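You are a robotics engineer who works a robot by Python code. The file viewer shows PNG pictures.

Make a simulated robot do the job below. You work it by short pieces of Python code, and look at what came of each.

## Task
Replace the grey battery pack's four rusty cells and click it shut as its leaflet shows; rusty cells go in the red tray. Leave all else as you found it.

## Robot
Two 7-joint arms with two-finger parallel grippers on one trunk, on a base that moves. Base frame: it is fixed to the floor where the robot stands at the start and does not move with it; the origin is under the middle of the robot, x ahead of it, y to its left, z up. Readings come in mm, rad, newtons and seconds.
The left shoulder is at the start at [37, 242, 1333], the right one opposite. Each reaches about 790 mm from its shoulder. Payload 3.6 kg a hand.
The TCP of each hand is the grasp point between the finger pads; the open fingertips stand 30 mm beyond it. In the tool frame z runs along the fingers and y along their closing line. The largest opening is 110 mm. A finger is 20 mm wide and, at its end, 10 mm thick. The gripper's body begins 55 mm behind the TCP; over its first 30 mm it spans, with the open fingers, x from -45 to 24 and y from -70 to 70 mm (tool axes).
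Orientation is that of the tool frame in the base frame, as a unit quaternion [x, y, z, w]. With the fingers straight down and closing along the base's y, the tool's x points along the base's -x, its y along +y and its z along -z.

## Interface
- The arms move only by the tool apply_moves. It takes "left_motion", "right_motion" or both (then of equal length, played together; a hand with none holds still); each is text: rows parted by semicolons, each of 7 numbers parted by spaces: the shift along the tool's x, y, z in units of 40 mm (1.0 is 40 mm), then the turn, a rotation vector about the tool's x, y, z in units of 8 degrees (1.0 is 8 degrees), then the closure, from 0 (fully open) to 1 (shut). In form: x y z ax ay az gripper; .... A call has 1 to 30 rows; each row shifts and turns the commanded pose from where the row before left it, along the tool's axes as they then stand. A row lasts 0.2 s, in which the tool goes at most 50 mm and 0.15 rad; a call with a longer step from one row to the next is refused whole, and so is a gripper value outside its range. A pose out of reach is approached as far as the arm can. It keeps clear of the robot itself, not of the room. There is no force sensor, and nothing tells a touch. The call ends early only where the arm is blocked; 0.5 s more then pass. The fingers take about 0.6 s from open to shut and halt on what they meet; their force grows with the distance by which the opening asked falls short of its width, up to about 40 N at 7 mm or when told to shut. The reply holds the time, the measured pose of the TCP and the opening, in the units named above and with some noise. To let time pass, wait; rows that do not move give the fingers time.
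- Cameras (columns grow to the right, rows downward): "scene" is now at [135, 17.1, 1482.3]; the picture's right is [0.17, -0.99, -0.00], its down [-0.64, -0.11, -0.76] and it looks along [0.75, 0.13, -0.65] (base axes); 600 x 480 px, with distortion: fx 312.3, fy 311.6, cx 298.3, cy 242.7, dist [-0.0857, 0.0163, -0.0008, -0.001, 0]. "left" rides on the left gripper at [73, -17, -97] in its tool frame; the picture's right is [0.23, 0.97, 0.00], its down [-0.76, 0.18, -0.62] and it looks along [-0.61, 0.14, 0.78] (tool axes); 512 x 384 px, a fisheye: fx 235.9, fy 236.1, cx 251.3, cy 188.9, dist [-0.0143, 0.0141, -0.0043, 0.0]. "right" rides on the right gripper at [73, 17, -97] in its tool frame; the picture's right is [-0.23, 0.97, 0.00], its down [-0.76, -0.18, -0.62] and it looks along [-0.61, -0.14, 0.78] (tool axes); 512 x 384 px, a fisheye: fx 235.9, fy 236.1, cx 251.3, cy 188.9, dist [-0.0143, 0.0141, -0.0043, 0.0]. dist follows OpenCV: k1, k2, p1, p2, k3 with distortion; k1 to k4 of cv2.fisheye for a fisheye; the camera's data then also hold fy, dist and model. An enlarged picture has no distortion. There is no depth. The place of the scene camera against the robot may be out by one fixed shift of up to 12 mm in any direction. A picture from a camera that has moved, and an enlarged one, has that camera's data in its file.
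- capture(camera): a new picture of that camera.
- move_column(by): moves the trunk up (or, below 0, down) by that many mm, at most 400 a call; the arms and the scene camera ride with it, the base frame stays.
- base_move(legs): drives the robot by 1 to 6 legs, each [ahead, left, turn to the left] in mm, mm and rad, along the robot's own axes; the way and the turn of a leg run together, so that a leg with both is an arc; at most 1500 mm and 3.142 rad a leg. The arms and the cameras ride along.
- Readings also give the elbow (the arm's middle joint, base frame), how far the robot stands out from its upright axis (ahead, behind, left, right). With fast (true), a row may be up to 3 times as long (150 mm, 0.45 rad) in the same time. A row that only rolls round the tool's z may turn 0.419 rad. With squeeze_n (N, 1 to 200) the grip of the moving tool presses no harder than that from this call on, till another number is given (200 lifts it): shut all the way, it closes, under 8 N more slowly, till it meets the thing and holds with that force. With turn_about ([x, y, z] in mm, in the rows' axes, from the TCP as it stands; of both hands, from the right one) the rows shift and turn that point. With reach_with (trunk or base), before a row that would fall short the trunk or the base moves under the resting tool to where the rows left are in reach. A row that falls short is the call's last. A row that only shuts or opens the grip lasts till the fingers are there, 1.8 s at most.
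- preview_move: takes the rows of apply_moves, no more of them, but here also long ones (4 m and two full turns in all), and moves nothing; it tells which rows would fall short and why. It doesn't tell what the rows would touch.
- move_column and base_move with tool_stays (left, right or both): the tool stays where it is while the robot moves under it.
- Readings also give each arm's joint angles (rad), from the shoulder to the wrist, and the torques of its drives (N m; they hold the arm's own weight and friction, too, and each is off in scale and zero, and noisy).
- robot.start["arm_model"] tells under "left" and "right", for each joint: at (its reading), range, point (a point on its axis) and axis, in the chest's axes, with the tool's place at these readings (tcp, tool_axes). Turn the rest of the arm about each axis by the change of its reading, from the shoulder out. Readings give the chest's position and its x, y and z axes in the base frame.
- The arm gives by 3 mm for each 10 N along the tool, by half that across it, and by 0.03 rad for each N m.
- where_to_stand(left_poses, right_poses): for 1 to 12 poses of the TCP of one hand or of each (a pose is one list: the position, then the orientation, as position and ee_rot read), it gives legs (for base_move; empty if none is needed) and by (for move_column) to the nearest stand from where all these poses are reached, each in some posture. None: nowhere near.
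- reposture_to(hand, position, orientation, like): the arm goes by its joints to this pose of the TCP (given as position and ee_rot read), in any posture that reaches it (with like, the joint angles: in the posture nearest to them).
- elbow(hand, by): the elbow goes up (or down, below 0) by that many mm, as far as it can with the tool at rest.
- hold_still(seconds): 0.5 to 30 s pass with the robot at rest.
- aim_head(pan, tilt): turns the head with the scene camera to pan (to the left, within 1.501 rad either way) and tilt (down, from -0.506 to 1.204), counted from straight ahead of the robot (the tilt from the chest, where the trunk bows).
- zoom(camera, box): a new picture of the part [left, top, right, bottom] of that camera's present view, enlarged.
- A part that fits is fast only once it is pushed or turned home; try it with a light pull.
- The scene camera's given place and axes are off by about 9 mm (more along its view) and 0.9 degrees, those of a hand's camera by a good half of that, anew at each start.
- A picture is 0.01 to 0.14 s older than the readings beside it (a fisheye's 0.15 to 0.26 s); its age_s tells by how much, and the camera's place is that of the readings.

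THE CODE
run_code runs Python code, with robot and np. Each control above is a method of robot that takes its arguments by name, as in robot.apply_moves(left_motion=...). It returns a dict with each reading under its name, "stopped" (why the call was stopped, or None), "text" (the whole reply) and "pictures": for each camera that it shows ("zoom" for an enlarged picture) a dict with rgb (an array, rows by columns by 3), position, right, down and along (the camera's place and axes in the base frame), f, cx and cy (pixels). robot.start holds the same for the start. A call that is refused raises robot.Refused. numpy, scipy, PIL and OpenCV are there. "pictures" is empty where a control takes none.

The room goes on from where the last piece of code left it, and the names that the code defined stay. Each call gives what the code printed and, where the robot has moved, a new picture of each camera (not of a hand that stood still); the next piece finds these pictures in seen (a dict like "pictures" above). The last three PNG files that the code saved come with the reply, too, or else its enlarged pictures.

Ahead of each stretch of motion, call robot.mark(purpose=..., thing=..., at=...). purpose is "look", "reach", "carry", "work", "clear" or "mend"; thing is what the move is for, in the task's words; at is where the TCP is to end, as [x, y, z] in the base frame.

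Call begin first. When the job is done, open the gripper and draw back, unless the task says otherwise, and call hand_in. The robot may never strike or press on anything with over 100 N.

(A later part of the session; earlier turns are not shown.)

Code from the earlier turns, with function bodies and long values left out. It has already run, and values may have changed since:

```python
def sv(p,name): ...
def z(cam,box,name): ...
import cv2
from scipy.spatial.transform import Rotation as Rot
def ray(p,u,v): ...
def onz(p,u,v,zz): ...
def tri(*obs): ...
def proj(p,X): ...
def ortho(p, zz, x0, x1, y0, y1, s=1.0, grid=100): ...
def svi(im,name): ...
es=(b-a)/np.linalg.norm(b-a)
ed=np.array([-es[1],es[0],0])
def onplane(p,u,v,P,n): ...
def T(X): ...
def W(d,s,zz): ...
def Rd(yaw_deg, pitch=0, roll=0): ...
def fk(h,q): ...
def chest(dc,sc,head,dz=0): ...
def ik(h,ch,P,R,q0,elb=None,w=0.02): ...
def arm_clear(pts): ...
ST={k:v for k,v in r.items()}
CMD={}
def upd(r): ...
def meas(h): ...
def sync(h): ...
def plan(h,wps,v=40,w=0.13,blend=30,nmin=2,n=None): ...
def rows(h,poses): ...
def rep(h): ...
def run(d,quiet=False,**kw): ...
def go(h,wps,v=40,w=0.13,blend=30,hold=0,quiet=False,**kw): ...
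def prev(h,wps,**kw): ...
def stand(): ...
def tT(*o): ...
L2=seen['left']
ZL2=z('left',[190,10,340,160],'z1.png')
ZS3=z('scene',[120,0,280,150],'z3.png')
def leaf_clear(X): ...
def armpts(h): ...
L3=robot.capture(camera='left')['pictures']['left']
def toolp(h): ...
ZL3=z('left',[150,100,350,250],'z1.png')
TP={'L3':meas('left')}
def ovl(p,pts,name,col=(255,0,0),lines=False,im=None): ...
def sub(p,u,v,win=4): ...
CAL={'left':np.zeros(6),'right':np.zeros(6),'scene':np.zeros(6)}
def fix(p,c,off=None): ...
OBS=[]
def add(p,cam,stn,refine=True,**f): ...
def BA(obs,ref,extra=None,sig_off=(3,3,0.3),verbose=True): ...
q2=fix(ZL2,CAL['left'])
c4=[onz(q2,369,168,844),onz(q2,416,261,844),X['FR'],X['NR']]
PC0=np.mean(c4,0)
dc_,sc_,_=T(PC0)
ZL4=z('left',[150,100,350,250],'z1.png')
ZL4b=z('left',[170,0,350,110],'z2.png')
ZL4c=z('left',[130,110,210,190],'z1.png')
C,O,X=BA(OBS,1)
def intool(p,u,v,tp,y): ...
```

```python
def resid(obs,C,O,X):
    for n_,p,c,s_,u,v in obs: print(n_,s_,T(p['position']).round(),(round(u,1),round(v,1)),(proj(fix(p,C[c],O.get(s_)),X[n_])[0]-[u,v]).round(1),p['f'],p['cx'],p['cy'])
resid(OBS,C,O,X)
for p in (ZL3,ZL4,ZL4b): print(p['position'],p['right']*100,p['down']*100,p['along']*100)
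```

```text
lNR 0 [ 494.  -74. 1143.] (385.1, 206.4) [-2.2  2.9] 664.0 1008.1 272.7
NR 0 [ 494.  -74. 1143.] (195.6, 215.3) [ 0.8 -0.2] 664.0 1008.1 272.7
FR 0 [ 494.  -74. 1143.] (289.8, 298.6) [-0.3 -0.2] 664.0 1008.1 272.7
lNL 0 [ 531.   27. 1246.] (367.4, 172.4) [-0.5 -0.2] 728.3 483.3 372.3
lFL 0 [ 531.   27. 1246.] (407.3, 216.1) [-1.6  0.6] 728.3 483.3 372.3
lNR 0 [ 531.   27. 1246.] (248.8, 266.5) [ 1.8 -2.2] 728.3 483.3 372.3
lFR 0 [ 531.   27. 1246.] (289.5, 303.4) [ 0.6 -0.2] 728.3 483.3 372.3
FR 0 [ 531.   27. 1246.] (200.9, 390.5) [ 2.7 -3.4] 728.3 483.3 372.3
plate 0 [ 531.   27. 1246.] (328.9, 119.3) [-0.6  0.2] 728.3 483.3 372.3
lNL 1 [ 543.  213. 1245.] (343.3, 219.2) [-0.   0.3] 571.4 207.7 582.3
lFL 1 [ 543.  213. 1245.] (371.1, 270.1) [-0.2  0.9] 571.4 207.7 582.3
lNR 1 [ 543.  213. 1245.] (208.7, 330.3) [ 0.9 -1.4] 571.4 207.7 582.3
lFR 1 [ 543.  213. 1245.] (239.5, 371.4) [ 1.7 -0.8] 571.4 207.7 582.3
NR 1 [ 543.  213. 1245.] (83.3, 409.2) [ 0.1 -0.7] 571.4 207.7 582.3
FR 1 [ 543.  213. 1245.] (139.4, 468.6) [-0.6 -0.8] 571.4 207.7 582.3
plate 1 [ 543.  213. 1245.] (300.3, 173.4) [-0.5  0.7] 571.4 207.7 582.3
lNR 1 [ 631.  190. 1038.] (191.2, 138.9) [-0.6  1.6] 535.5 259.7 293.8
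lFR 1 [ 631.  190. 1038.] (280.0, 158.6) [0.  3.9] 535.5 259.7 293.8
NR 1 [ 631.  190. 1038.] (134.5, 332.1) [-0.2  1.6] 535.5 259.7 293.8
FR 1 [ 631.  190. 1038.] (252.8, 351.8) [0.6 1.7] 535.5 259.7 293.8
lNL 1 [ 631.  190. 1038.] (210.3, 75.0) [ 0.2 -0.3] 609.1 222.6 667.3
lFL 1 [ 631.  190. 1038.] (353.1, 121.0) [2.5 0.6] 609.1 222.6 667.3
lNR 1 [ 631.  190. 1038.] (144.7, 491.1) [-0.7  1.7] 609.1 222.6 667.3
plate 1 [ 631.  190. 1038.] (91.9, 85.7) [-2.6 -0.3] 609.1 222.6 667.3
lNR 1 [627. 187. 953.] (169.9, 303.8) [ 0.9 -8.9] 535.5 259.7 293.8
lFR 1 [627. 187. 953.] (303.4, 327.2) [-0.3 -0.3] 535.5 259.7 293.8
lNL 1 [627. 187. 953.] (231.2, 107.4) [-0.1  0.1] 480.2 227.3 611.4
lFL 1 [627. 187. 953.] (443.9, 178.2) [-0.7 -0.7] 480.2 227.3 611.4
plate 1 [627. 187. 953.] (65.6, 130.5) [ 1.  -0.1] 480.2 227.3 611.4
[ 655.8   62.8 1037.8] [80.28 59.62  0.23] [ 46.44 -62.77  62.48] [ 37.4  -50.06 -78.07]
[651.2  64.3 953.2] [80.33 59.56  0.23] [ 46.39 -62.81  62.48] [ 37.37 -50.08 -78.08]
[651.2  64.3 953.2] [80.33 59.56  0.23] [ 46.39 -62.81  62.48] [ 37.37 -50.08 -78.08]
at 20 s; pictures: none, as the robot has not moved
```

```python
for c in (np.zeros(6),CAL['left']):
  for n_ in ('lNL','lFL','lNR','lFR','plate'):
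    oo=[(fix(o[1],c),o[4],o[5]) for o in OBS if o[0]==n_ and o[3]==1]
    print(n_,[tT(oo[i],oo[j]) for i,j in ((0,1),(0,-1),(1,-1))])
  for o in OBS:
    if o[3]==1 and o[0][0]=='l': print('  ',o[0],round(o[1]['position'][2]),T(onz(fix(o[1],c),o[4],o[5],844)).round(1))
```

```text
lNL [(array([624.5, 174.6, 857.4]), [1.3, 1.3]), (array([624.6, 174.9, 857.7]), [1.1, 1.1]), (array([624.3, 172.6, 848.8]), [0.2, 0.2])]
lFL [(array([655.7, 174.4, 864.7]), [1.2, 1.2]), (array([646.9, 178.1, 892.2]), [0.6, 0.6]), (array([656.5, 173. , 859.4]), [0.3, 0.3])]
lNR [(array([627.8, 274.9, 844.9]), [2.0, 2.0]), (array([627.6, 275.2, 850.3]), [0.7, 0.7]), (array([626.8, 267.2, 859.2]), [0.1, 0.1])]
lFR [(array([662.7, 274.6, 843. ]), [1.9, 1.9]), (array([662. , 274.5, 850. ]), [0.3, 0.3]), (array([658.6, 266.5, 859.3]), [0.0, 0.0])]
plate [(array([594.9, 181.1, 825.7]), [1.3, 1.3]), (array([594.8, 181.4, 826.9]), [1.1, 1.1]), (array([595.4, 180.2, 829.5]), [0.2, 0.2])]
   lNL 1245 [627.2 174.6 844. ]
   lFL 1245 [661.8 173.6 844. ]
   lNR 1245 [629.6 276.4 844. ]
   lFR 1245 [664.1 275.4 844. ]
   lNR 1038 [626.4 273.8 844. ]
   lFR 1038 [660.9 273.1 844. ]
   lNL 1038 [623.9 172.1 844. ]
   lFL 1038 [658.6 171.3 844. ]
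   lNR 1038 [626.4 273.8 844. ]
   lNR 953 [626.9 280.3 844. ]
   lFR 953 [663.7 279.6 844. ]
   lNL 953 [624.4 172.  844. ]
   lFL 953 [661.4 171.1 844. ]
lNL [(array([626.6, 169. , 845.6]), [0.0, 0.0]), (array([626.8, 169.2, 844.6]), [0.2, 0.2]), (array([626.3, 167.9, 833.8]), [0.1, 0.1])]
lFL [(array([661.1, 168. , 845.3]), [0.1, 0.1]), (array([659.7, 169.4, 853.6]), [1.1, 1.1]), (array([659.5, 169.9, 857.1]), [0.5, 0.5])]
lNR [(array([629.1, 270.5, 843.8]), [0.1, 0.1]), (array([628.3, 269.6, 852.2]), [1.0, 1.0]), (array([629.3, 263.5, 860. ]), [0.0, 0.0])]
lFR [(array([663.4, 269.4, 844.7]), [0.0, 0.0]), (array([661.6, 268.1, 853.8]), [0.9, 0.9]), (array([660.7, 263.1, 859.8]), [0.2, 0.2])]
plate [(array([595.8, 175.8, 816. ]), [0.1, 0.1]), (array([595.4, 176.6, 820.1]), [0.6, 0.6]), (array([598.6, 177.3, 832.7]), [0.5, 0.5])]
   lNL 1245 [626.9 168.9 844. ]
   lFL 1245 [661.5 167.8 844. ]
   lNR 1245 [629.1 270.6 844. ]
   lFR 1245 [663.6 269.5 844. ]
   lNR 1038 [629.  270.3 844. ]
   lFR 1038 [663.4 269.7 844. ]
   lNL 1038 [626.5 168.8 844. ]
   lFL 1038 [661.3 168.  844. ]
   lNR 1038 [629.  270.3 844. ]
   lNR 953 [629.2 277.  844. ]
   lFR 953 [665.8 276.5 844. ]
   lNL 953 [626.7 169.3 844. ]
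   lFL 953 [663.8 168.4 844. ]
at 20 s; pictures: none, as the robot has not moved
```

```python
L4=robot.capture(camera='left')['pictures']['left']
ims=[]
for p in (L2,L3,L4,ZL4b):
    q=fix(p,CAL['left'])
    ims.append(ortho(q,844,610,760,-60,140,2.5,grid=20))
    print(p['age_s'],T(p['position']))
svi(np.vstack([np.hstack(ims[:2]),np.hstack(ims[2:])]),'z1.png')
print(ST['text'])
```

```text
0.233 [ 543.36  213.1  1245.3 ]
0.26 [ 630.91  189.65 1037.8 ]
0.245 [627.22 186.52 953.2 ]
0.245 [627.22 186.52 953.2 ]
time_s: 19.9
left_position: [696.0, 4.0, 854.8]
left_ee_rot: [0.549, 0.836, 0.001, 0.001]
left_gripper_width: 78.0
left_joint angles: [0.616, 1.367, -1.398, 1.37, 1.754, -0.857, -0.098]
left_joint torques: [8.39, 15.65, 5.46, 0.23, -0.06, -0.02, 0.05]
left_elbow: [543.0, 129.3, 1258.9]
right_position: [-76.8, -816.8, 1051.7]
right_ee_rot: [0.405, 0.915, -0.001, -0.001]
right_gripper_width: 110.1
right_joint angles: [1.005, 0.054, 1.189, 1.56, 0.035, -2.452, -0.431]
right_joint torques: [14.65, 4.08, -7.39, 2.29, 0.01, -0.22, -0.1]
right_elbow: [69.5, -576.8, 1163.1]
left joints allow a turn about the tool's z of: [2.793, -3.142]
trunk travel left (down, up): [-448.0, 315.0]
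robot x, y, heading: [82.0, -166.7, -0.833]
stands out: [427.0, 315.0, 631.0, 624.0]
chest position: [94.0, -181.7, 1334.1]
chest axes: [[0.6712, -0.7397, -0.048], [0.7406, 0.6719, -0.0001], [0.0323, -0.0355, 0.9988]]
head pan, tilt: [0.998, 0.7]
at 20 s; pictures: z1.png
```

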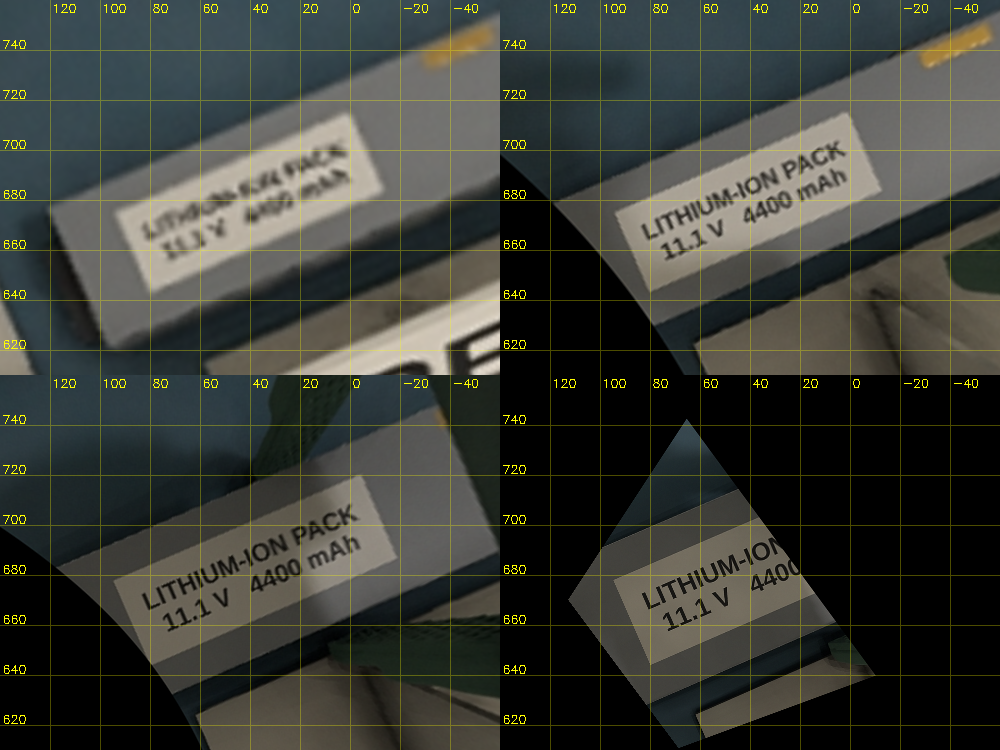

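```python
upd(robot.hold_still(seconds=0.5)); rep('left')
ZL5=z('left',[150,100,350,250],'z1.png'); ZL5b=z('left',[170,0,350,110],'z2.png'); TP['L5']=meas('left')
for p,uv in ((ZL5,(171,304)),(ZL5,(304,327)),(ZL5b,(232,108)),(ZL5b,(444,179))): print(sub(p,*uv,8))
print(ST['left_joint torques'])
```

```text
left t=20.4 at [646.  259.4 855.1] err [-0.2 -0.3  1.1] rot [ 0.03 -0.16 -0.09] w 78.0 elb [ 552.   85. 1259.] q [0.616, 1.367, -1.398, 1.372, 1.752, -0.857, -0.096] stop None
(169.3355255126953, 303.0517578125)
(302.58319091796875, 326.2890319824219)
(230.3663330078125, 107.14754486083984)
(442.4908142089844, 178.39991760253906)
[8.82, 15.02, 5.62, -0.08, -0.01, -0.12, 0.05]
at 20 s; pictures: scene, z1.png, z2.png
```

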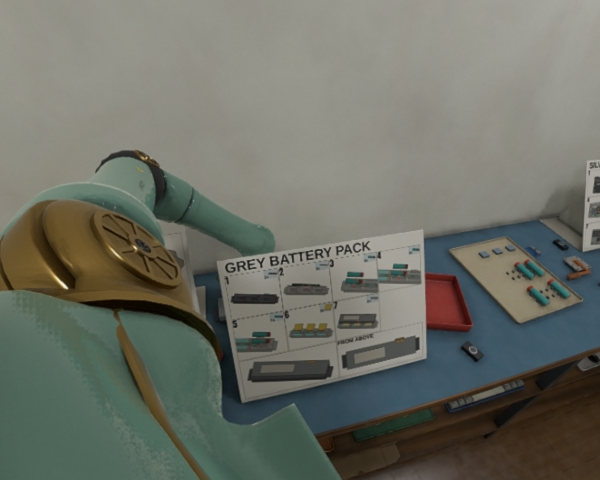

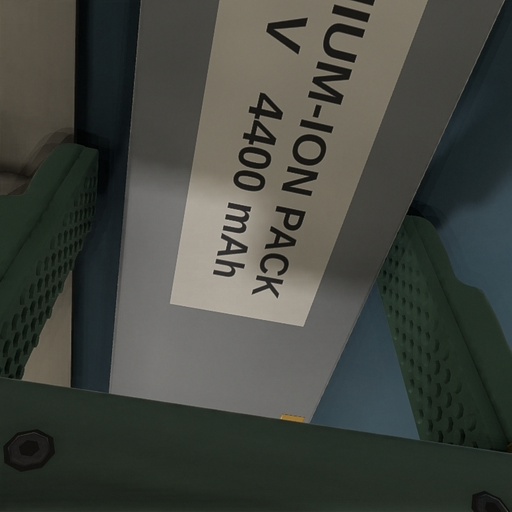

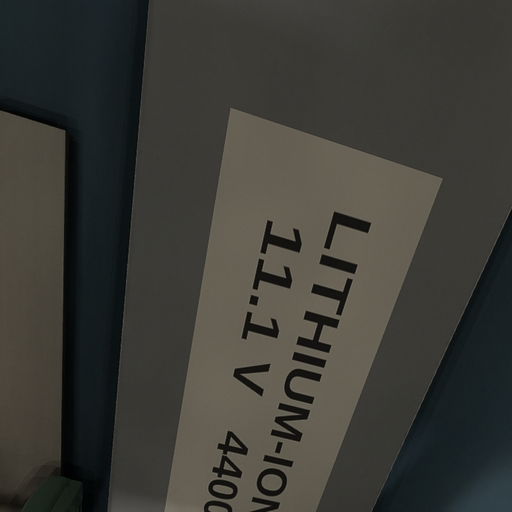

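```python
x=plan('left',[(W(dc_,sc_,858),None,70)],n=2)
x+= [(x[-1][0],x[-1][1],0.)]
run({'left':x},squeeze_n=25)
upd(robot.hold_still(seconds=0.5)); rep('left')
ZL6=z('left',[150,100,350,250],'z1.png'); ZL6b=z('left',[170,0,350,110],'z2.png'); TP['L6']=meas('left')
print(ST['left_joint torques'])
```

```text
left t=21.7 at [646.  260.4 858.9] err [-0.2  0.7  0.9] rot [ 0.03 -0.16  0.07] w 59.8 elb [ 554.   85. 1263.] q [0.621, 1.375, -1.396, 1.386, 1.752, -0.866, -0.086] stop None
left t=22.2 at [645.9 260.4 858.9] err [-0.3  0.6  0.9] rot [ 0.03 -0.16  0.17] w 59.8 elb [ 554.   85. 1263.] q [0.621, 1.375, -1.395, 1.386, 1.752, -0.866, -0.086] stop None
[7.9, 12.94, 5.11, 0.76, 0.29, -0.3, 0.09]
at 22 s; pictures: scene, left, z1.png, z2.png
```

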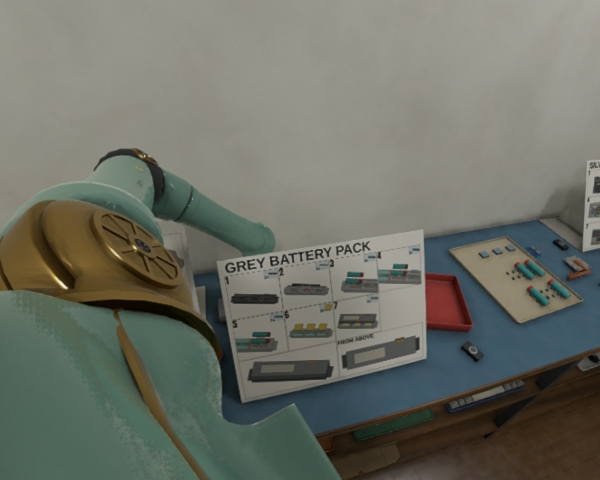

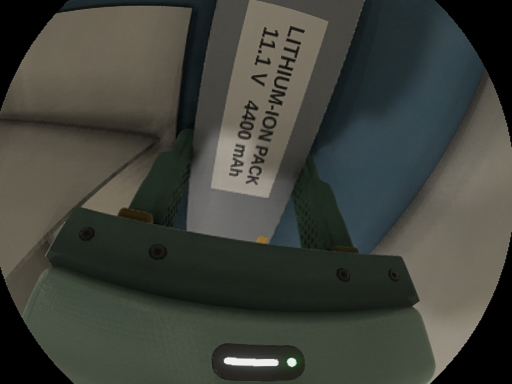

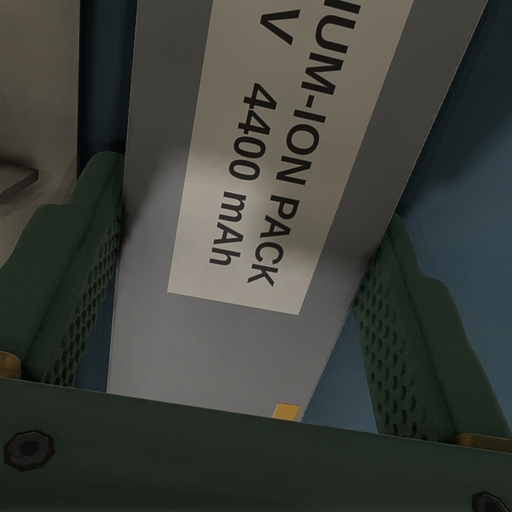

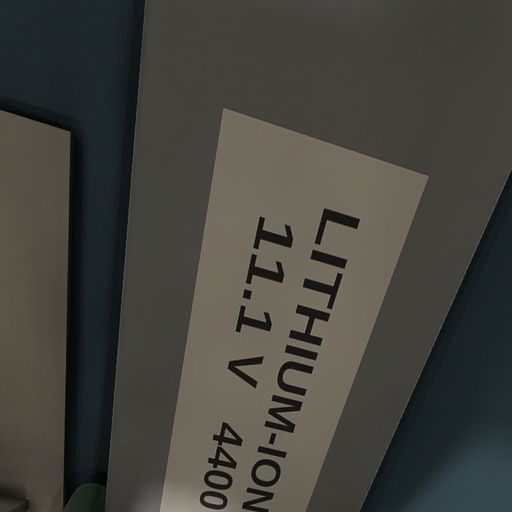

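```python
PICK=(CMD['left'][0].copy(),CMD['left'][1].copy()); STAND0=ST['robot x, y, heading']
robot.mark(purpose='carry',thing='grey battery pack',at=list(W(385,950,858)))
go('left',[(W(dc_+4,sc_+8,895),)],v=16,hold=1)
print(ST['left_joint torques'])
ZL7=z('left',[190,0,330,60],'z1.png')
z('scene',[200,280,250,335],'z2.png');
```

```text
left t=23.7 at [649.2 268.8 896.3] err [-1.1  1.1  1.3] rot [ 0.1  -0.06  0.07] w 59.8 elb [ 553.   77. 1281.] q [0.665, 1.445, -1.36, 1.471, 1.773, -0.963, -0.035] stop None
[10.16, 16.48, 7.18, -0.3, -0.06, -0.16, 0.06]
at 24 s; pictures: scene, left, z1.png, z2.png
```

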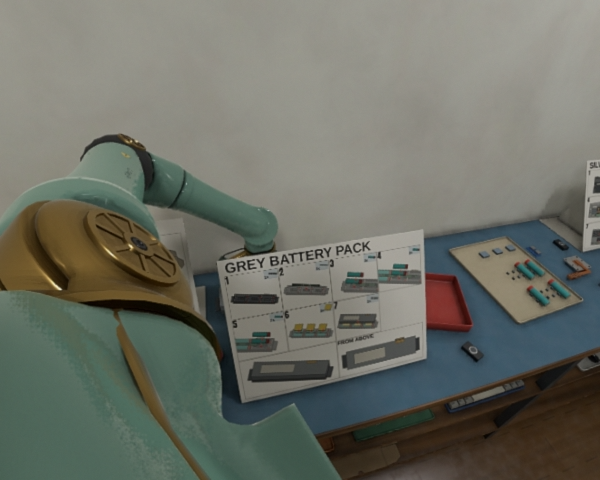

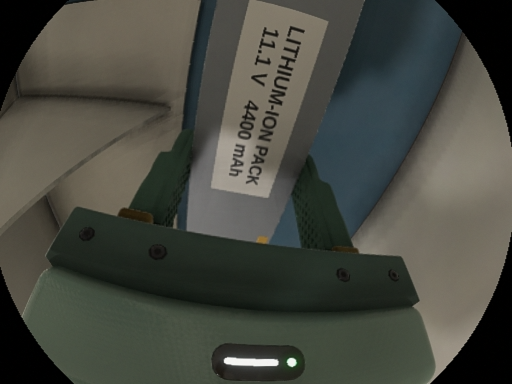

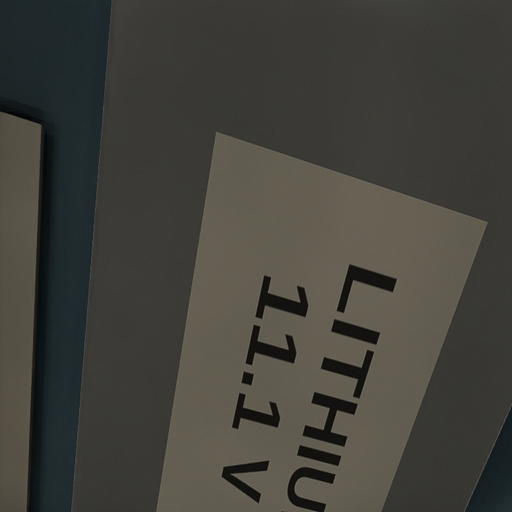

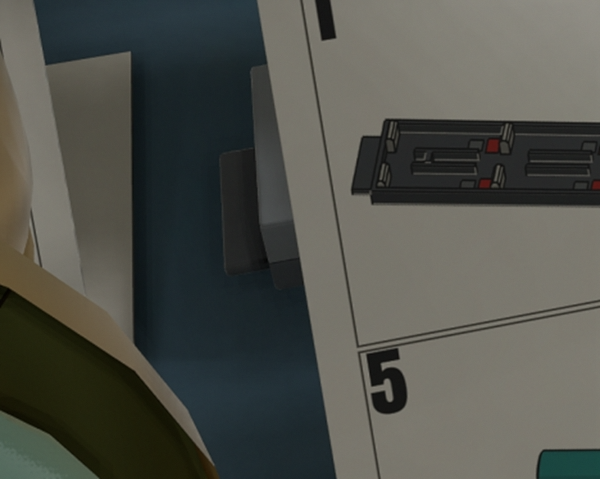

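```python
ZT=823
def pose(P,R): return [float(x) for x in P]+[float(x) for x in Rot.from_matrix(R).as_quat()]
print('tray',[T(onz(ZS3,*uv,ZT+8)).round() for uv in ((132,194),(426,260),(507,88),(239,36))])
print('stands',[T(onz(ZS3,*uv,ZT+12)).round() for uv in ((226,134),(250,98),(272,63))])
print('cells',[T(onz(ZS3,*uv,ZT+14)).round() for uv in ((415,154),(345,109),(360,83),(444,99))])
print('coin',T(onz(ZS3,593,88,ZT+4)))
rp=[pose(W(700,1000,865),Rd(0)),pose(W(710,1100,865),Rd(0)),pose(W(600,1090,860),Rd(0)),pose(W(385,830,860),Rd(90)),pose(W(385,830,860),Rd(-90)),pose(W(385,980,860),Rd(-90)),pose(W(385,980,960),Rd(90))]
lp=[pose(W(385,780,860),Rd(-90)),pose(W(385,980,860),Rd(-90)),pose(W(555,740,880),Rd(-90))]
print(robot.where_to_stand(left_poses=lp,right_poses=rp)['text'])
wps=[(W(660,285,980),),(W(662,295,1180),),(W(560,400,1185),),(W(450,500,1130),Rd(-90))]
prev('left',wps,v=40,blend=40)
```

```text
tray [array([746., 884., 831.]), array([444., 902., 831.]), array([ 464., 1151.,  831.]), array([ 762., 1130.,  831.])]
stands [array([698., 986., 835.]), array([ 700., 1042.,  835.]), array([ 705., 1098.,  835.])]
cells [array([ 508., 1021.,  837.]), array([ 601., 1057.,  837.]), array([ 604., 1098.,  837.]), array([ 513., 1105.,  837.])]
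coin [ 382.59 1186.77  827.  ]
legs: [[825.0, -225.0, 0.0], [0.0, 0.0, 1.571]]
by: -200.0
16 every row is in reach
at 24 s; pictures: scene
```

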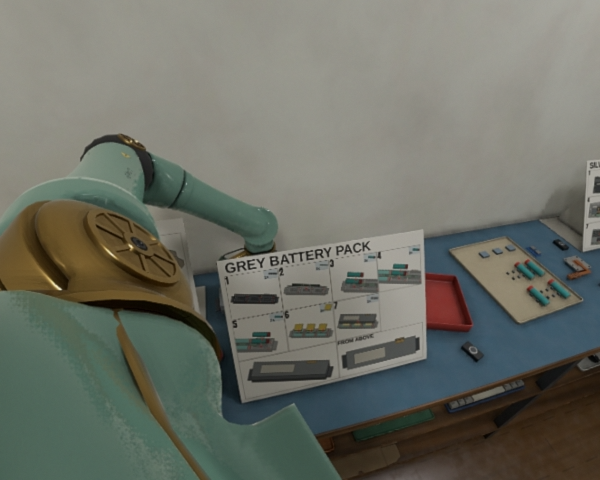

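```python
go('left',wps,v=40,blend=40)
print(ST['left_joint torques'])
```

```text
left t=27.8 at [ 449.5  499.4 1131. ] err [-0.5 -0.6  1. ] rot [-0.06 -0.1   0.39] w 59.8 elb [ 547.  233. 1266.] q [1.208, 0.97, -1.072, 1.841, 2.176, -2.222, 1.241] stop None
[19.68, 3.85, 9.31, 1.98, 0.02, -0.11, 0.1]
at 28 s; pictures: scene, left
```

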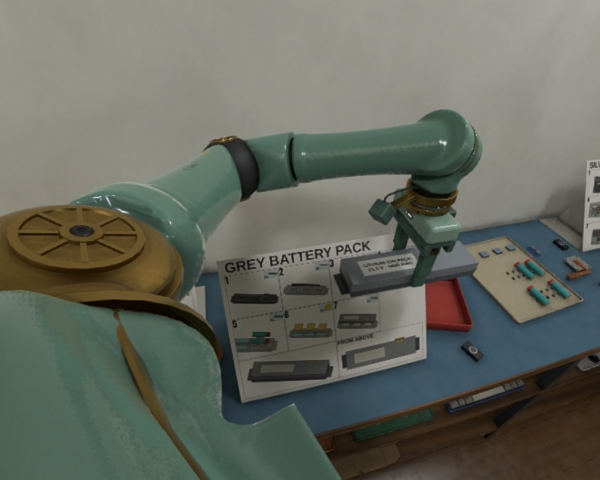

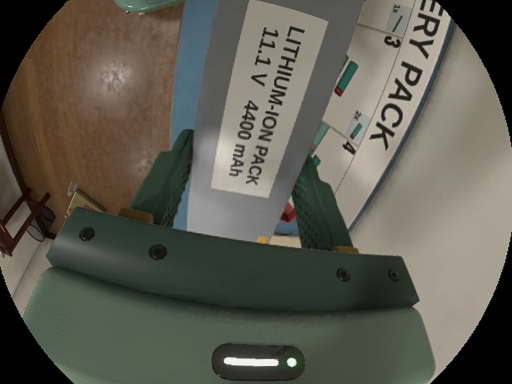

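```python
upd(robot.hold_still(seconds=0.5))
ZH1=z('scene',[325,230,405,305],'z1.png')
ZH2=z('scene',[370,185,485,300],'z2.png')
ZH3=z('left',[90,0,200,90],'z3.png'); TP['H']=meas('left')
```

```text
at 28 s; pictures: scene, z1.png, z2.png, z3.png
```

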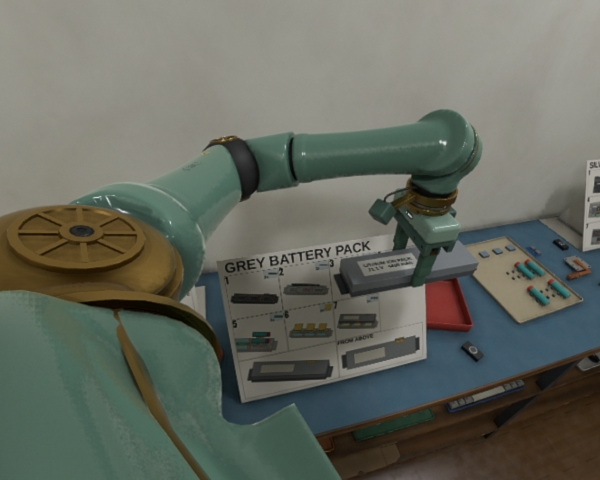

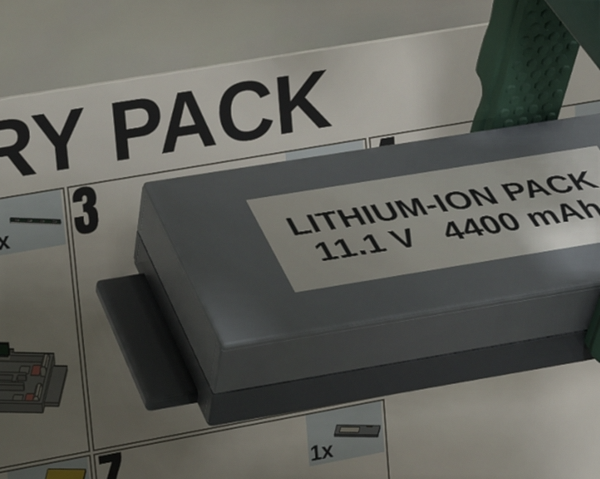

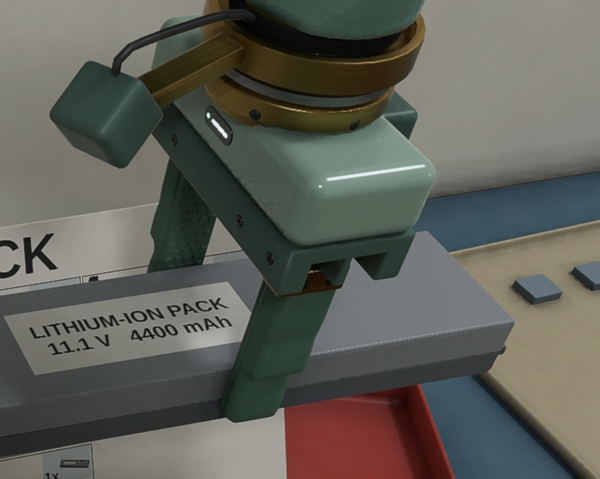

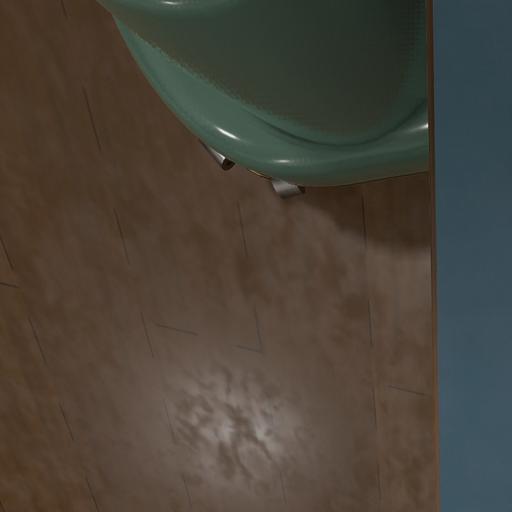

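```python
tp=TP['H']
for nm,p,uv,y in (('top',ZH1,(220,347),-30),('seam',ZH1,(213,393),-30),('bot',ZH1,(210,426),-30),('topR',ZH2,(515,321),-30),('seamR',ZH2,(503,346),-30),('botR',ZH2,(488,372),-30),('tipL',ZH2,(224,417),-31),('tipR',ZH2,(274,417),-38),('step',ZH2,(248,380),-40),('farL',ZH1,(144,183),30),('tabN',ZH1,(146,403),-22),('tabNb',ZH1,(147,410),-22),('tabF',ZH1,(97,281),22),('tabNi',ZH1,(192,396),-22),('lNL',ZH1,(295,293),-17),('lFL',ZH1,(246,199),17)):
    print(nm,intool(p,*uv,tp,y).round(1))
# label corners in the tool frame from the hand camera, for two lid heights
P_,R_=TP['L6']
for zz in (849,852):
    print(zz,[ (R_.T@(onz(fix(p,CAL['left']),*sub(p,*uv),zz)-P_)).round(1) for p,uv in ((ZL6b,(223,109)),(ZL6b,(428,177)),(ZL6,(167,292)),(ZL6,(299,314)),(ZL6,(137,2)),(ZL6,(487,2)),(ZL6,(108,390)),(ZL6,(302,418)))])
```

```text
top [107.5 -30.    0.1]
seam [107.3 -30.   16.8]
bot [106.6 -30.   29.4]
topR [-122.5  -30.     4. ]
seamR [-123.2  -30.    18.6]
botR [-122.5  -30.    34. ]
tipL [  2.5 -31.   29.6]
tipR [-14.9 -38.   26.4]
step [  5.4 -40.   -2. ]
farL [105.8  30.    1.2]
tabN [121. -22.  26.]
tabNb [120.5 -22.   28.8]
tabF [119.5  22.   26.9]
tabNi [108.8 -22.   26.6]
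lNL [ 82.8 -17.    0.5]
lFL [82.5 17.   0. ]
849 [array([ 90. , -17. ,   9.8]), array([89.9, 18.2,  9.9]), array([-12.5, -17.2,   9.9]), array([-12.7,  17.6,  10. ]), array([ 52.2, -30.3,   9.8]), array([66.6, 31.2,  9.9]), array([-53.7, -29.7,   9.8]), array([-53.8,  30.5,  10. ])]
852 [array([ 89.6, -16.9,   6.8]), array([89.5, 17.3,  6.9]), array([-10.1, -17.1,   6.9]), array([-10.3,  16.8,   7. ]), array([ 52.8, -29.9,   6.8]), array([66.8, 30. ,  6.9]), array([-50.1, -29.3,   6.8]), array([-50.2,  29.3,   7. ])]
at 28 s; pictures: none, as the robot has not moved
```

```python
def leg_to(d,s_,head):
    dc,sc,hd=stand(); dv=W(d-dc,s_-sc,0); phi=np.radians(head-hd); a=ST['robot x, y, heading'][2]+phi/2
    k=1 if abs(phi)<1e-6 else (phi/2)/np.sin(phi/2)
    return [float(k*(dv[0]*np.cos(a)+dv[1]*np.sin(a))),float(k*(-dv[0]*np.sin(a)+dv[1]*np.cos(a))),float(phi)]
def base(d,s_,head,**kw):
    r=upd(robot.base_move(legs=[leg_to(d,s_,head)],**kw)); sync('left'); sync('right'); print('stand',np.round(stand(),1),r['stopped']); rep('left'); return r
r=base(-12,585,stand()[2])
if not r['stopped']:
    r=base(10,900,0,tool_stays='left')
    upd(robot.aim_head(pan=0.0,tilt=0.9)); print(ST['text'])
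```

```text
stand [-11.8 583.8 -70.2] None
left t=33.0 at [ 422.9  898.6 1129.5] err [0. 0. 0.] rot [0. 0. 0.] w 59.8 elb [ 518.  630. 1268.] q [1.208, 0.97, -1.072, 1.841, 2.176, -2.222, 1.239] stop None
stand [  5.2 900.1  -0.1] None
left t=43.3 at [ 421.4  901.1 1131.1] err [0. 0. 0.] rot [0. 0. 0.] w 59.8 elb [ 342.  630. 1242.] q [1.285, 0.176, -1.213, 1.677, 2.169, -2.41, 0.742] stop None
time_s: 44.9
left_position: [730.8, -674.9, 1131.0]
left_ee_rot: [0.556, 0.831, 0.003, 0.003]
left_gripper_width: 59.8
left_joint angles: [1.285, 0.176, -1.213, 1.677, 2.169, -2.41, 0.742]
left_joint torques: [21.13, -1.94, 9.04, 1.95, 0.05, -0.08, 0.14]
left_elbow: [554.7, -453.6, 1242.4]
right_position: [902.5, -1203.9, 1052.2]
right_ee_rot: [-0.193, 0.981, 0.0, -0.001]
right_gripper_width: 110.1
right_joint angles: [1.007, 0.054, 1.189, 1.56, 0.035, -2.454, -0.431]
right_joint torques: [14.82, 4.17, -7.44, 2.17, -0.01, -0.23, -0.13]
right_elbow: [733.1, -984.1, 1163.3]
trunk travel left (down, up): [-447.0, 316.0]
robot x, y, heading: [344.8, -831.3, 0.386]
stands out: [472.0, 309.0, 332.0, 624.0]
chest position: [365.1, -824.7, 1334.6]
chest axes: [[0.9252, 0.3764, -0.0487], [-0.3768, 0.9263, 0.0002], [0.0452, 0.0182, 0.9988]]
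head pan, tilt: [0.0, 0.899]
at 45 s; pictures: scene, right, left
```

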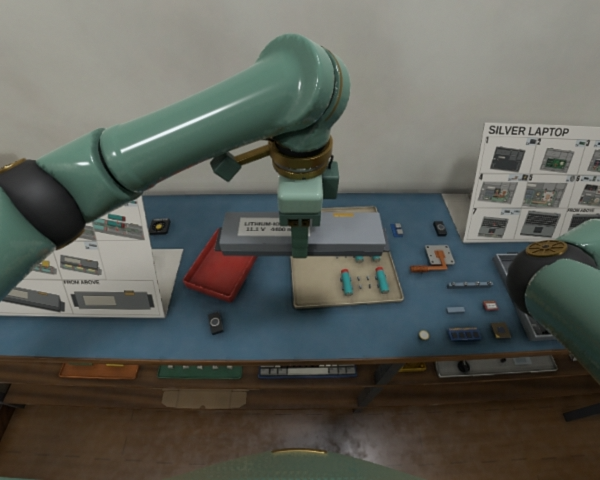

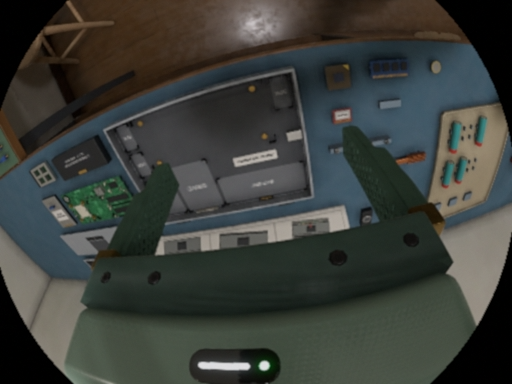

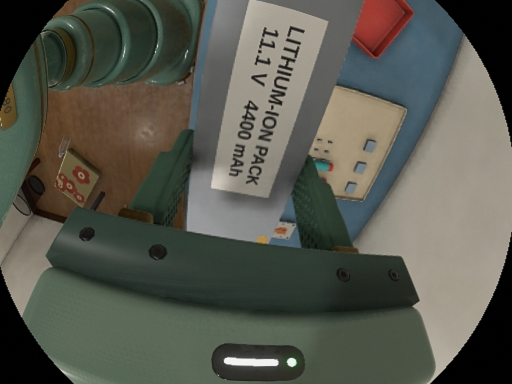

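```python
S5=seen['scene'];L8=seen['left'];R2=seen['right']
def orthoT(p,zz,d0,d1,s0,s1,k=1.0,grid=50):
    Wd=int((s1-s0)*k);H=int((d1-d0)*k)
    ss,dd_=np.meshgrid(s0+np.arange(Wd)/k,d1-np.arange(H)/k)
    P=dd_.ravel()[:,None]*ed+ss.ravel()[:,None]*es+np.array([0,0,zz])
    uv=proj(p,P).reshape(H,Wd,2).astype('float32')
    V=P-np.array(p['position']);cs=((V@np.array(p['along']))/np.linalg.norm(V,axis=1)).reshape(H,Wd)
    uv[cs<(0.3 if 'fish' in str(p.get('model')) or 'dist' not in p else 0.55)]=-1
    im=cv2.remap(np.ascontiguousarray(p['rgb']).astype('uint8'),uv[...,0],uv[...,1],cv2.INTER_CUBIC)
    if grid:
        ov=im.copy()
        for x in range(int(np.ceil(d0/grid))*grid,int(d1),grid):
            r_=int(round((d1-x)*k));cv2.line(ov,(0,r_),(Wd,r_),(255,255,0),1)
            for i_ in (im,ov): cv2.putText(i_,str(x),(2,r_-2),0,0.4,(255,255,0),1)
        for y in range(int(np.ceil(s0/grid))*grid,int(s1),grid):
            c=int(round((y-s0)*k));cv2.line(ov,(c,0),(c,H),(255,255,0),1)
            for i_ in (im,ov): cv2.putText(i_,str(y),(c+2,12),0,0.4,(255,255,0),1)
        im=cv2.addWeighted(im,0.75,ov,0.25,0)
    return im
svi(orthoT(S5,825,270,830,560,1300,1.2),'z1.png')
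svi(orthoT(R2,825,270,830,900,1500,1.2),'z2.png')
z('left',[0,0,210,150],'z3.png');
```

```text
at 45 s; pictures: z1.png, z2.png, z3.png
```

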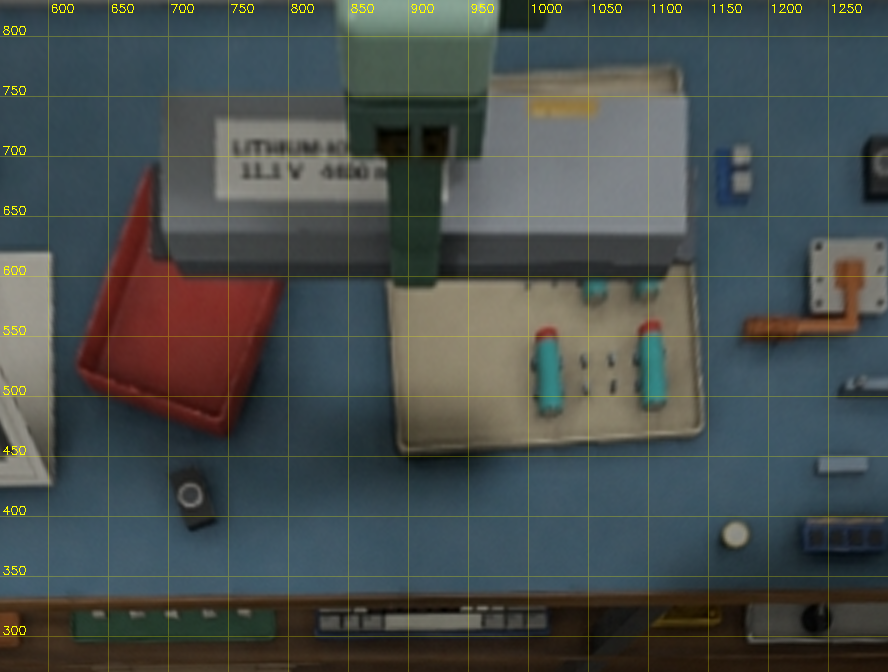

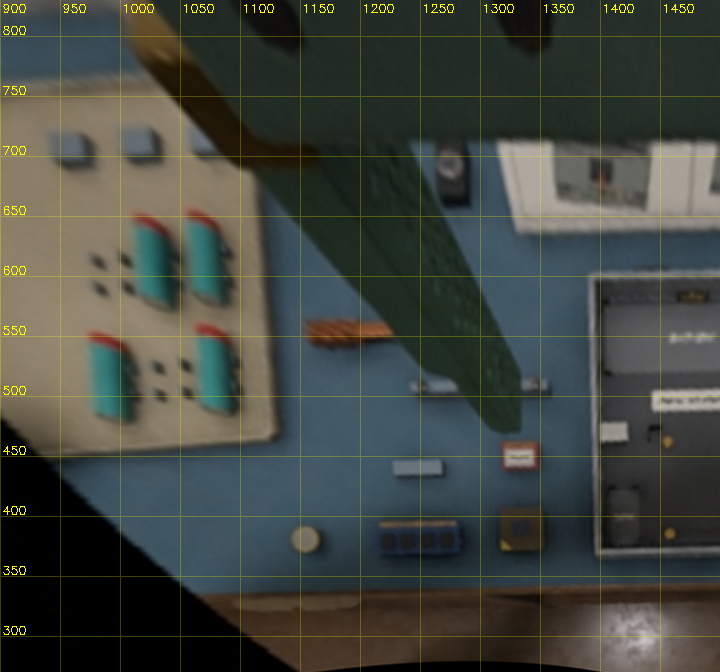

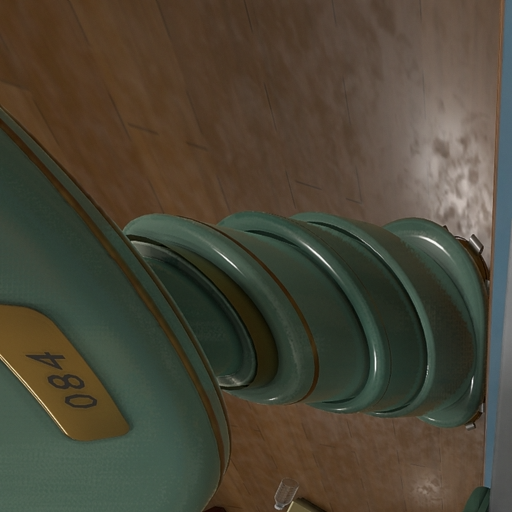

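```python
for pit in (0,15,25):
    rp=[pose(W(715,980,865),Rd(0,pit)),pose(W(720,1095,865),Rd(0,pit)),pose(W(615,1090,860),Rd(0)),pose(W(392,850,872),Rd(90,30)),pose(W(392,845,860),Rd(-90)),pose(W(392,995,860),Rd(-90)),pose(W(392,995,960),Rd(90))]
    lp=[pose(W(392,795,860),Rd(-90)),pose(W(392,995,860),Rd(-90)),pose(W(560,720,880),Rd(-90))]
    print(pit,robot.where_to_stand(left_poses=lp,right_poses=rp)['text'])
```

```text
0 legs: [[75.0, -75.0, 0.0], [0.0, 0.0, 0.262]]
by: -200.0
15 legs: [[75.0, -75.0, 0.0], [0.0, 0.0, 0.262]]
by: -200.0
25 legs: []
by: -400.0
at 45 s; pictures: scene
```

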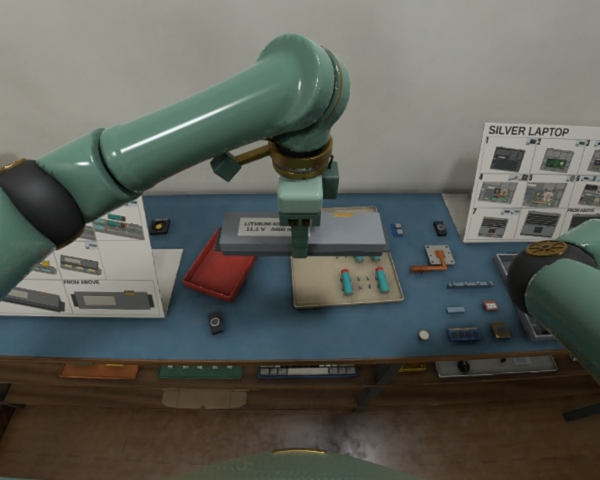

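```python
r=base(68,890,8,tool_stays='left')
if not r['stopped']:
    r=upd(robot.move_column(by=-130,tool_stays='right')); sync('left'); sync('right'); print(r['text']); rep('left'); rep('right'); print(stand())
```

```text
stand [ 71.2 890.6   8. ] None
left t=47.0 at [ 422.1  899.7 1132.2] err [0. 0. 0.] rot [0. 0. 0.] w 59.8 elb [ 374.  625. 1244.] q [1.297, 0.028, -1.3, 1.758, 2.187, -2.395, 0.84] stop None
time_s: 49.7
left_position: [729.6, -673.1, 1001.9]
left_ee_rot: [0.555, 0.832, 0.003, 0.002]
left_gripper_width: 59.8
left_joint angles: [1.822, 0.047, -1.716, 1.855, 2.152, -1.686, 0.599]
left_joint torques: [17.88, 1.63, 9.43, -1.34, -0.12, -0.22, 0.04]
left_elbow: [610.3, -411.6, 1237.5]
right_position: [1003.9, -1090.0, 1051.4]
right_ee_rot: [-0.262, 0.965, 0.0, -0.001]
right_gripper_width: 110.1
right_joint angles: [1.388, 0.077, 1.147, 1.705, -0.075, -2.773, -0.433]
right_joint torques: [14.55, 2.37, -8.08, 0.25, 0.04, -0.16, -0.14]
right_elbow: [867.6, -865.3, 1120.8]
trunk travel left (down, up): [-318.0, 445.0]
robot x, y, heading: [402.3, -797.8, 0.527]
stands out: [443.0, 319.0, 301.0, 625.0]
chest position: [444.1, -774.5, 1205.9]
chest axes: [[0.8563, 0.4996, -0.1309], [-0.5039, 0.8638, 0.0002], [0.1132, 0.0658, 0.9914]]
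head pan, tilt: [0.0, 0.899]
left t=49.7 at [ 421.2  898.9 1001.9] err [0. 0. 0.] rot [0. 0. 0.] w 59.8 elb [ 410.  612. 1238.] q [1.822, 0.047, -1.716, 1.855, 2.152, -1.686, 0.599] stop None
right t=49.7 at [ 517.6 1388.5 1051.4] err [0. 0. 0.] rot [0. 0. 0.] w 110.1 elb [ 476. 1129. 1121.] q [1.388, 0.077, 1.147, 1.705, -0.075, -2.773, -0.433] stop None
(np.float64(71.03031423723193), np.float64(890.6653829914802), np.float64(7.994487106527542))
at 50 s; pictures: scene, right, left
```

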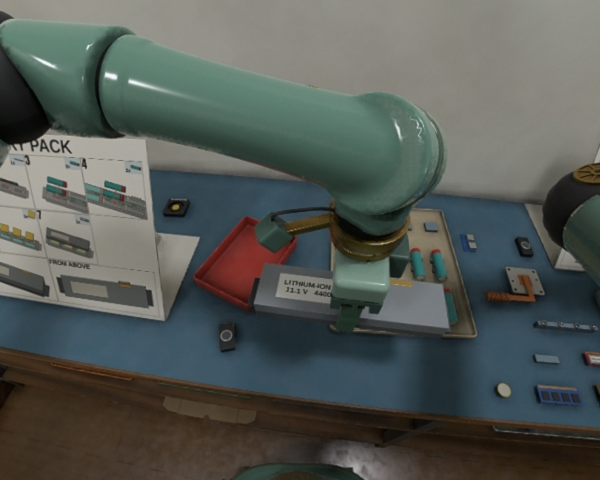

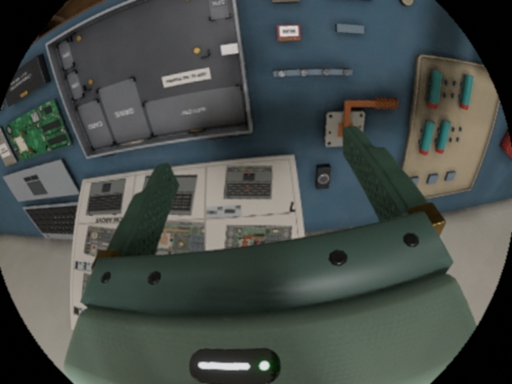

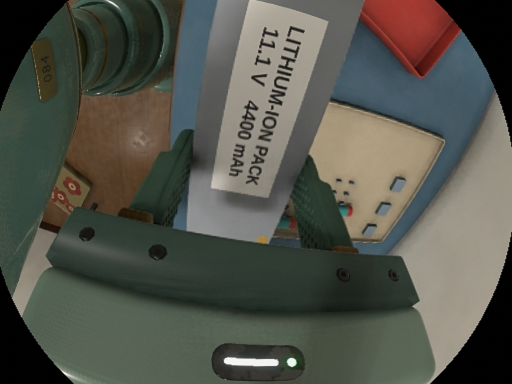

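```python
upd(robot.hold_still(seconds=0.5))
A_L=z('left',[320,140,440,260],'z1.png'); A_R=z('right',[405,55,505,200],'z2.png'); A_S=z('scene',[390,205,550,333],'z3.png')
S6=robot.capture(camera='scene')['pictures']['scene']; L9=robot.capture(camera='left')['pictures']['left']; R3=robot.capture(camera='right')['pictures']['right']
A_R2=z('right',[265,0,425,150],'a.png')
A_S2=z('scene',[480,310,600,420],'b.png')
svi(np.hstack([orthoT(S6,825,280,560,680,1200,1.2),orthoT(fix(L9,CAL['left']),825,280,560,680,1200,1.2)]),'c.png')
sv(A_L,'z1.png');sv(A_R,'z2.png')
```

```text
at 50 s; pictures: scene, c.png, z1.png, z2.png
```

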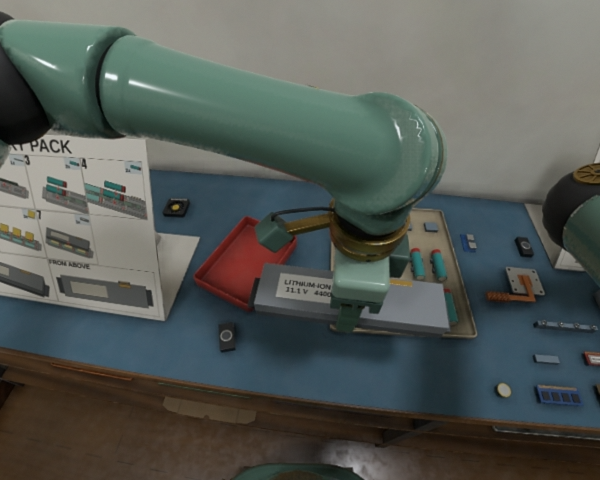

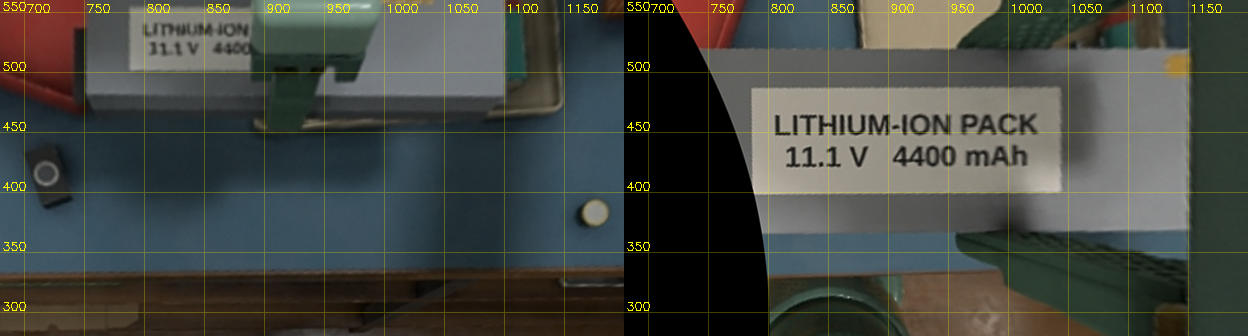

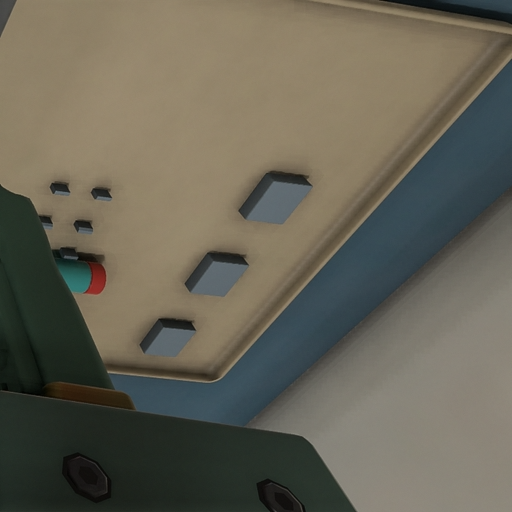

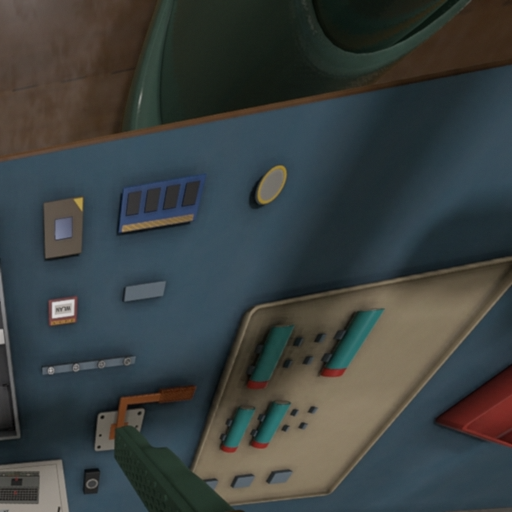

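```python
def chnow(): return (np.array(ST['chest position']),np.array(ST['chest axes']).T)
ch=chnow()
def chk(h,lst):
    q=np.array(ST[h+'_joint angles'])
    for P,R_ in lst:
        q,e,pts=ik(h,ch,P,R_,q); print(h,T(P).round(),'e %.1f'%e,'elb',T(pts[3]).round(),q)
chk('left',[(W(393,925,859),Rd(-90)),(W(393,798,858),Rd(-90)),(W(393,1000,858),Rd(-90)),(W(570,720,900),Rd(-90))])
chk('right',[(W(420,1150,1000),Rd(45,15)),(W(393,870,872),Rd(90,30)),(W(500,900,930),Rd(45,30)),(W(650,940,860),Rd(0,30)),(W(715,985,865),Rd(0,15)),(W(720,1095,865),Rd(0,0)),(W(393,925,880),Rd(0,15)),(W(615,1090,860),Rd(0)),(W(393,1000,860),Rd(-90)),(W(393,850,860),Rd(-90))])
robot.mark(purpose='carry',thing='grey battery pack',at=list(W(393,925,858)))
go('left',[(W(393,925,900),Rd(-90)),(W(393,925,866),)],v=35,hold=1)
go('left',[(W(393,925,857.5),)],v=5,hold=1)
print(ST['left_joint torques'])
```

```text
left [393. 925. 859.] e 0.0 elb [ 409.  649. 1134.] [ 1.51 -0.07 -1.9   1.74  1.77 -1.54  0.61]
left [393. 798. 858.] e 0.0 elb [ 388.  525. 1144.] [ 1.54  0.33 -1.95  2.04  1.66 -1.5   0.52]
left [ 393. 1000.  858.] e 0.0 elb [ 397.  721. 1125.] [ 1.46 -0.3  -1.88  1.47  1.82 -1.58  0.58]
left [570. 720. 900.] e 0.0 elb [ 382.  509. 1152.] [ 1.54  0.4  -1.7   1.46  1.93 -1.64 -0.13]
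right [ 420. 1150. 1000.] e 13.3 elb [ 385.  986. 1388.] [ 2.45 -0.4   2.4   2.51 -1.21 -1.15 -2.21]
right [393. 870. 872.] e 159.3 elb [ 448.  974. 1193.] [ 1.75 -0.4   2.57  1.96 -0.66 -1.97 -2.5 ]
right [500. 900. 930.] e 145.1 elb [ 439.  975. 1276.] [ 2.03 -0.4   2.57  2.   -0.67 -1.73 -1.87]
right [650. 940. 860.] e 98.5 elb [ 448.  974. 1210.] [ 1.81 -0.4   2.57  1.16 -1.51 -0.75 -0.54]
right [715. 985. 865.] e 13.4 elb [ 448.  974. 1217.] [ 1.83 -0.4   2.57  1.05 -1.99 -0.77 -0.04]
right [ 720. 1095.  865.] e 0.0 elb [ 476. 1047. 1203.] [ 1.78 -0.15  2.53  0.87 -2.05 -1.13  0.03]
right [393. 925. 880.] e 182.9 elb [ 445.  974. 1245.] [ 1.93 -0.4   2.57  2.44 -0.48 -1.74 -1.54]
right [ 615. 1090.  860.] e 0.0 elb [ 444.  975. 1254.] [ 1.95 -0.4   2.53  1.55 -1.71 -0.87 -0.49]
right [ 393. 1000.  860.] e 121.7 elb [ 444.  975. 1251.] [ 1.95 -0.4   2.57  2.27 -0.89 -1.34  0.23]
right [393. 850. 860.] e 188.3 elb [ 406.  980. 1051.] [ 1.24 -0.4   2.57  0.03 -1.76 -2.1   2.81]
left t=52.0 at [393.8 925.3 864.2] err [ 0.8  0.3 -1.8] rot [ 0.    0.   -0.03] w 59.8 elb [ 410.  649. 1141.] q [1.531, -0.072, -1.908, 1.744, 1.789, -1.532, 0.613] stop None
left t=52.8 at [392.9 925.3 859. ] err [-0.1  0.3  1.5] rot [-0.06 -0.1  -0.03] w 59.8 elb [ 410.  648. 1139.] q [1.518, -0.075, -1.915, 1.733, 1.772, -1.525, 0.607] stop None
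[16.5, -1.52, 6.88, 0.89, -0.15, -0.04, 0.05]
at 53 s; pictures: scene, left
```

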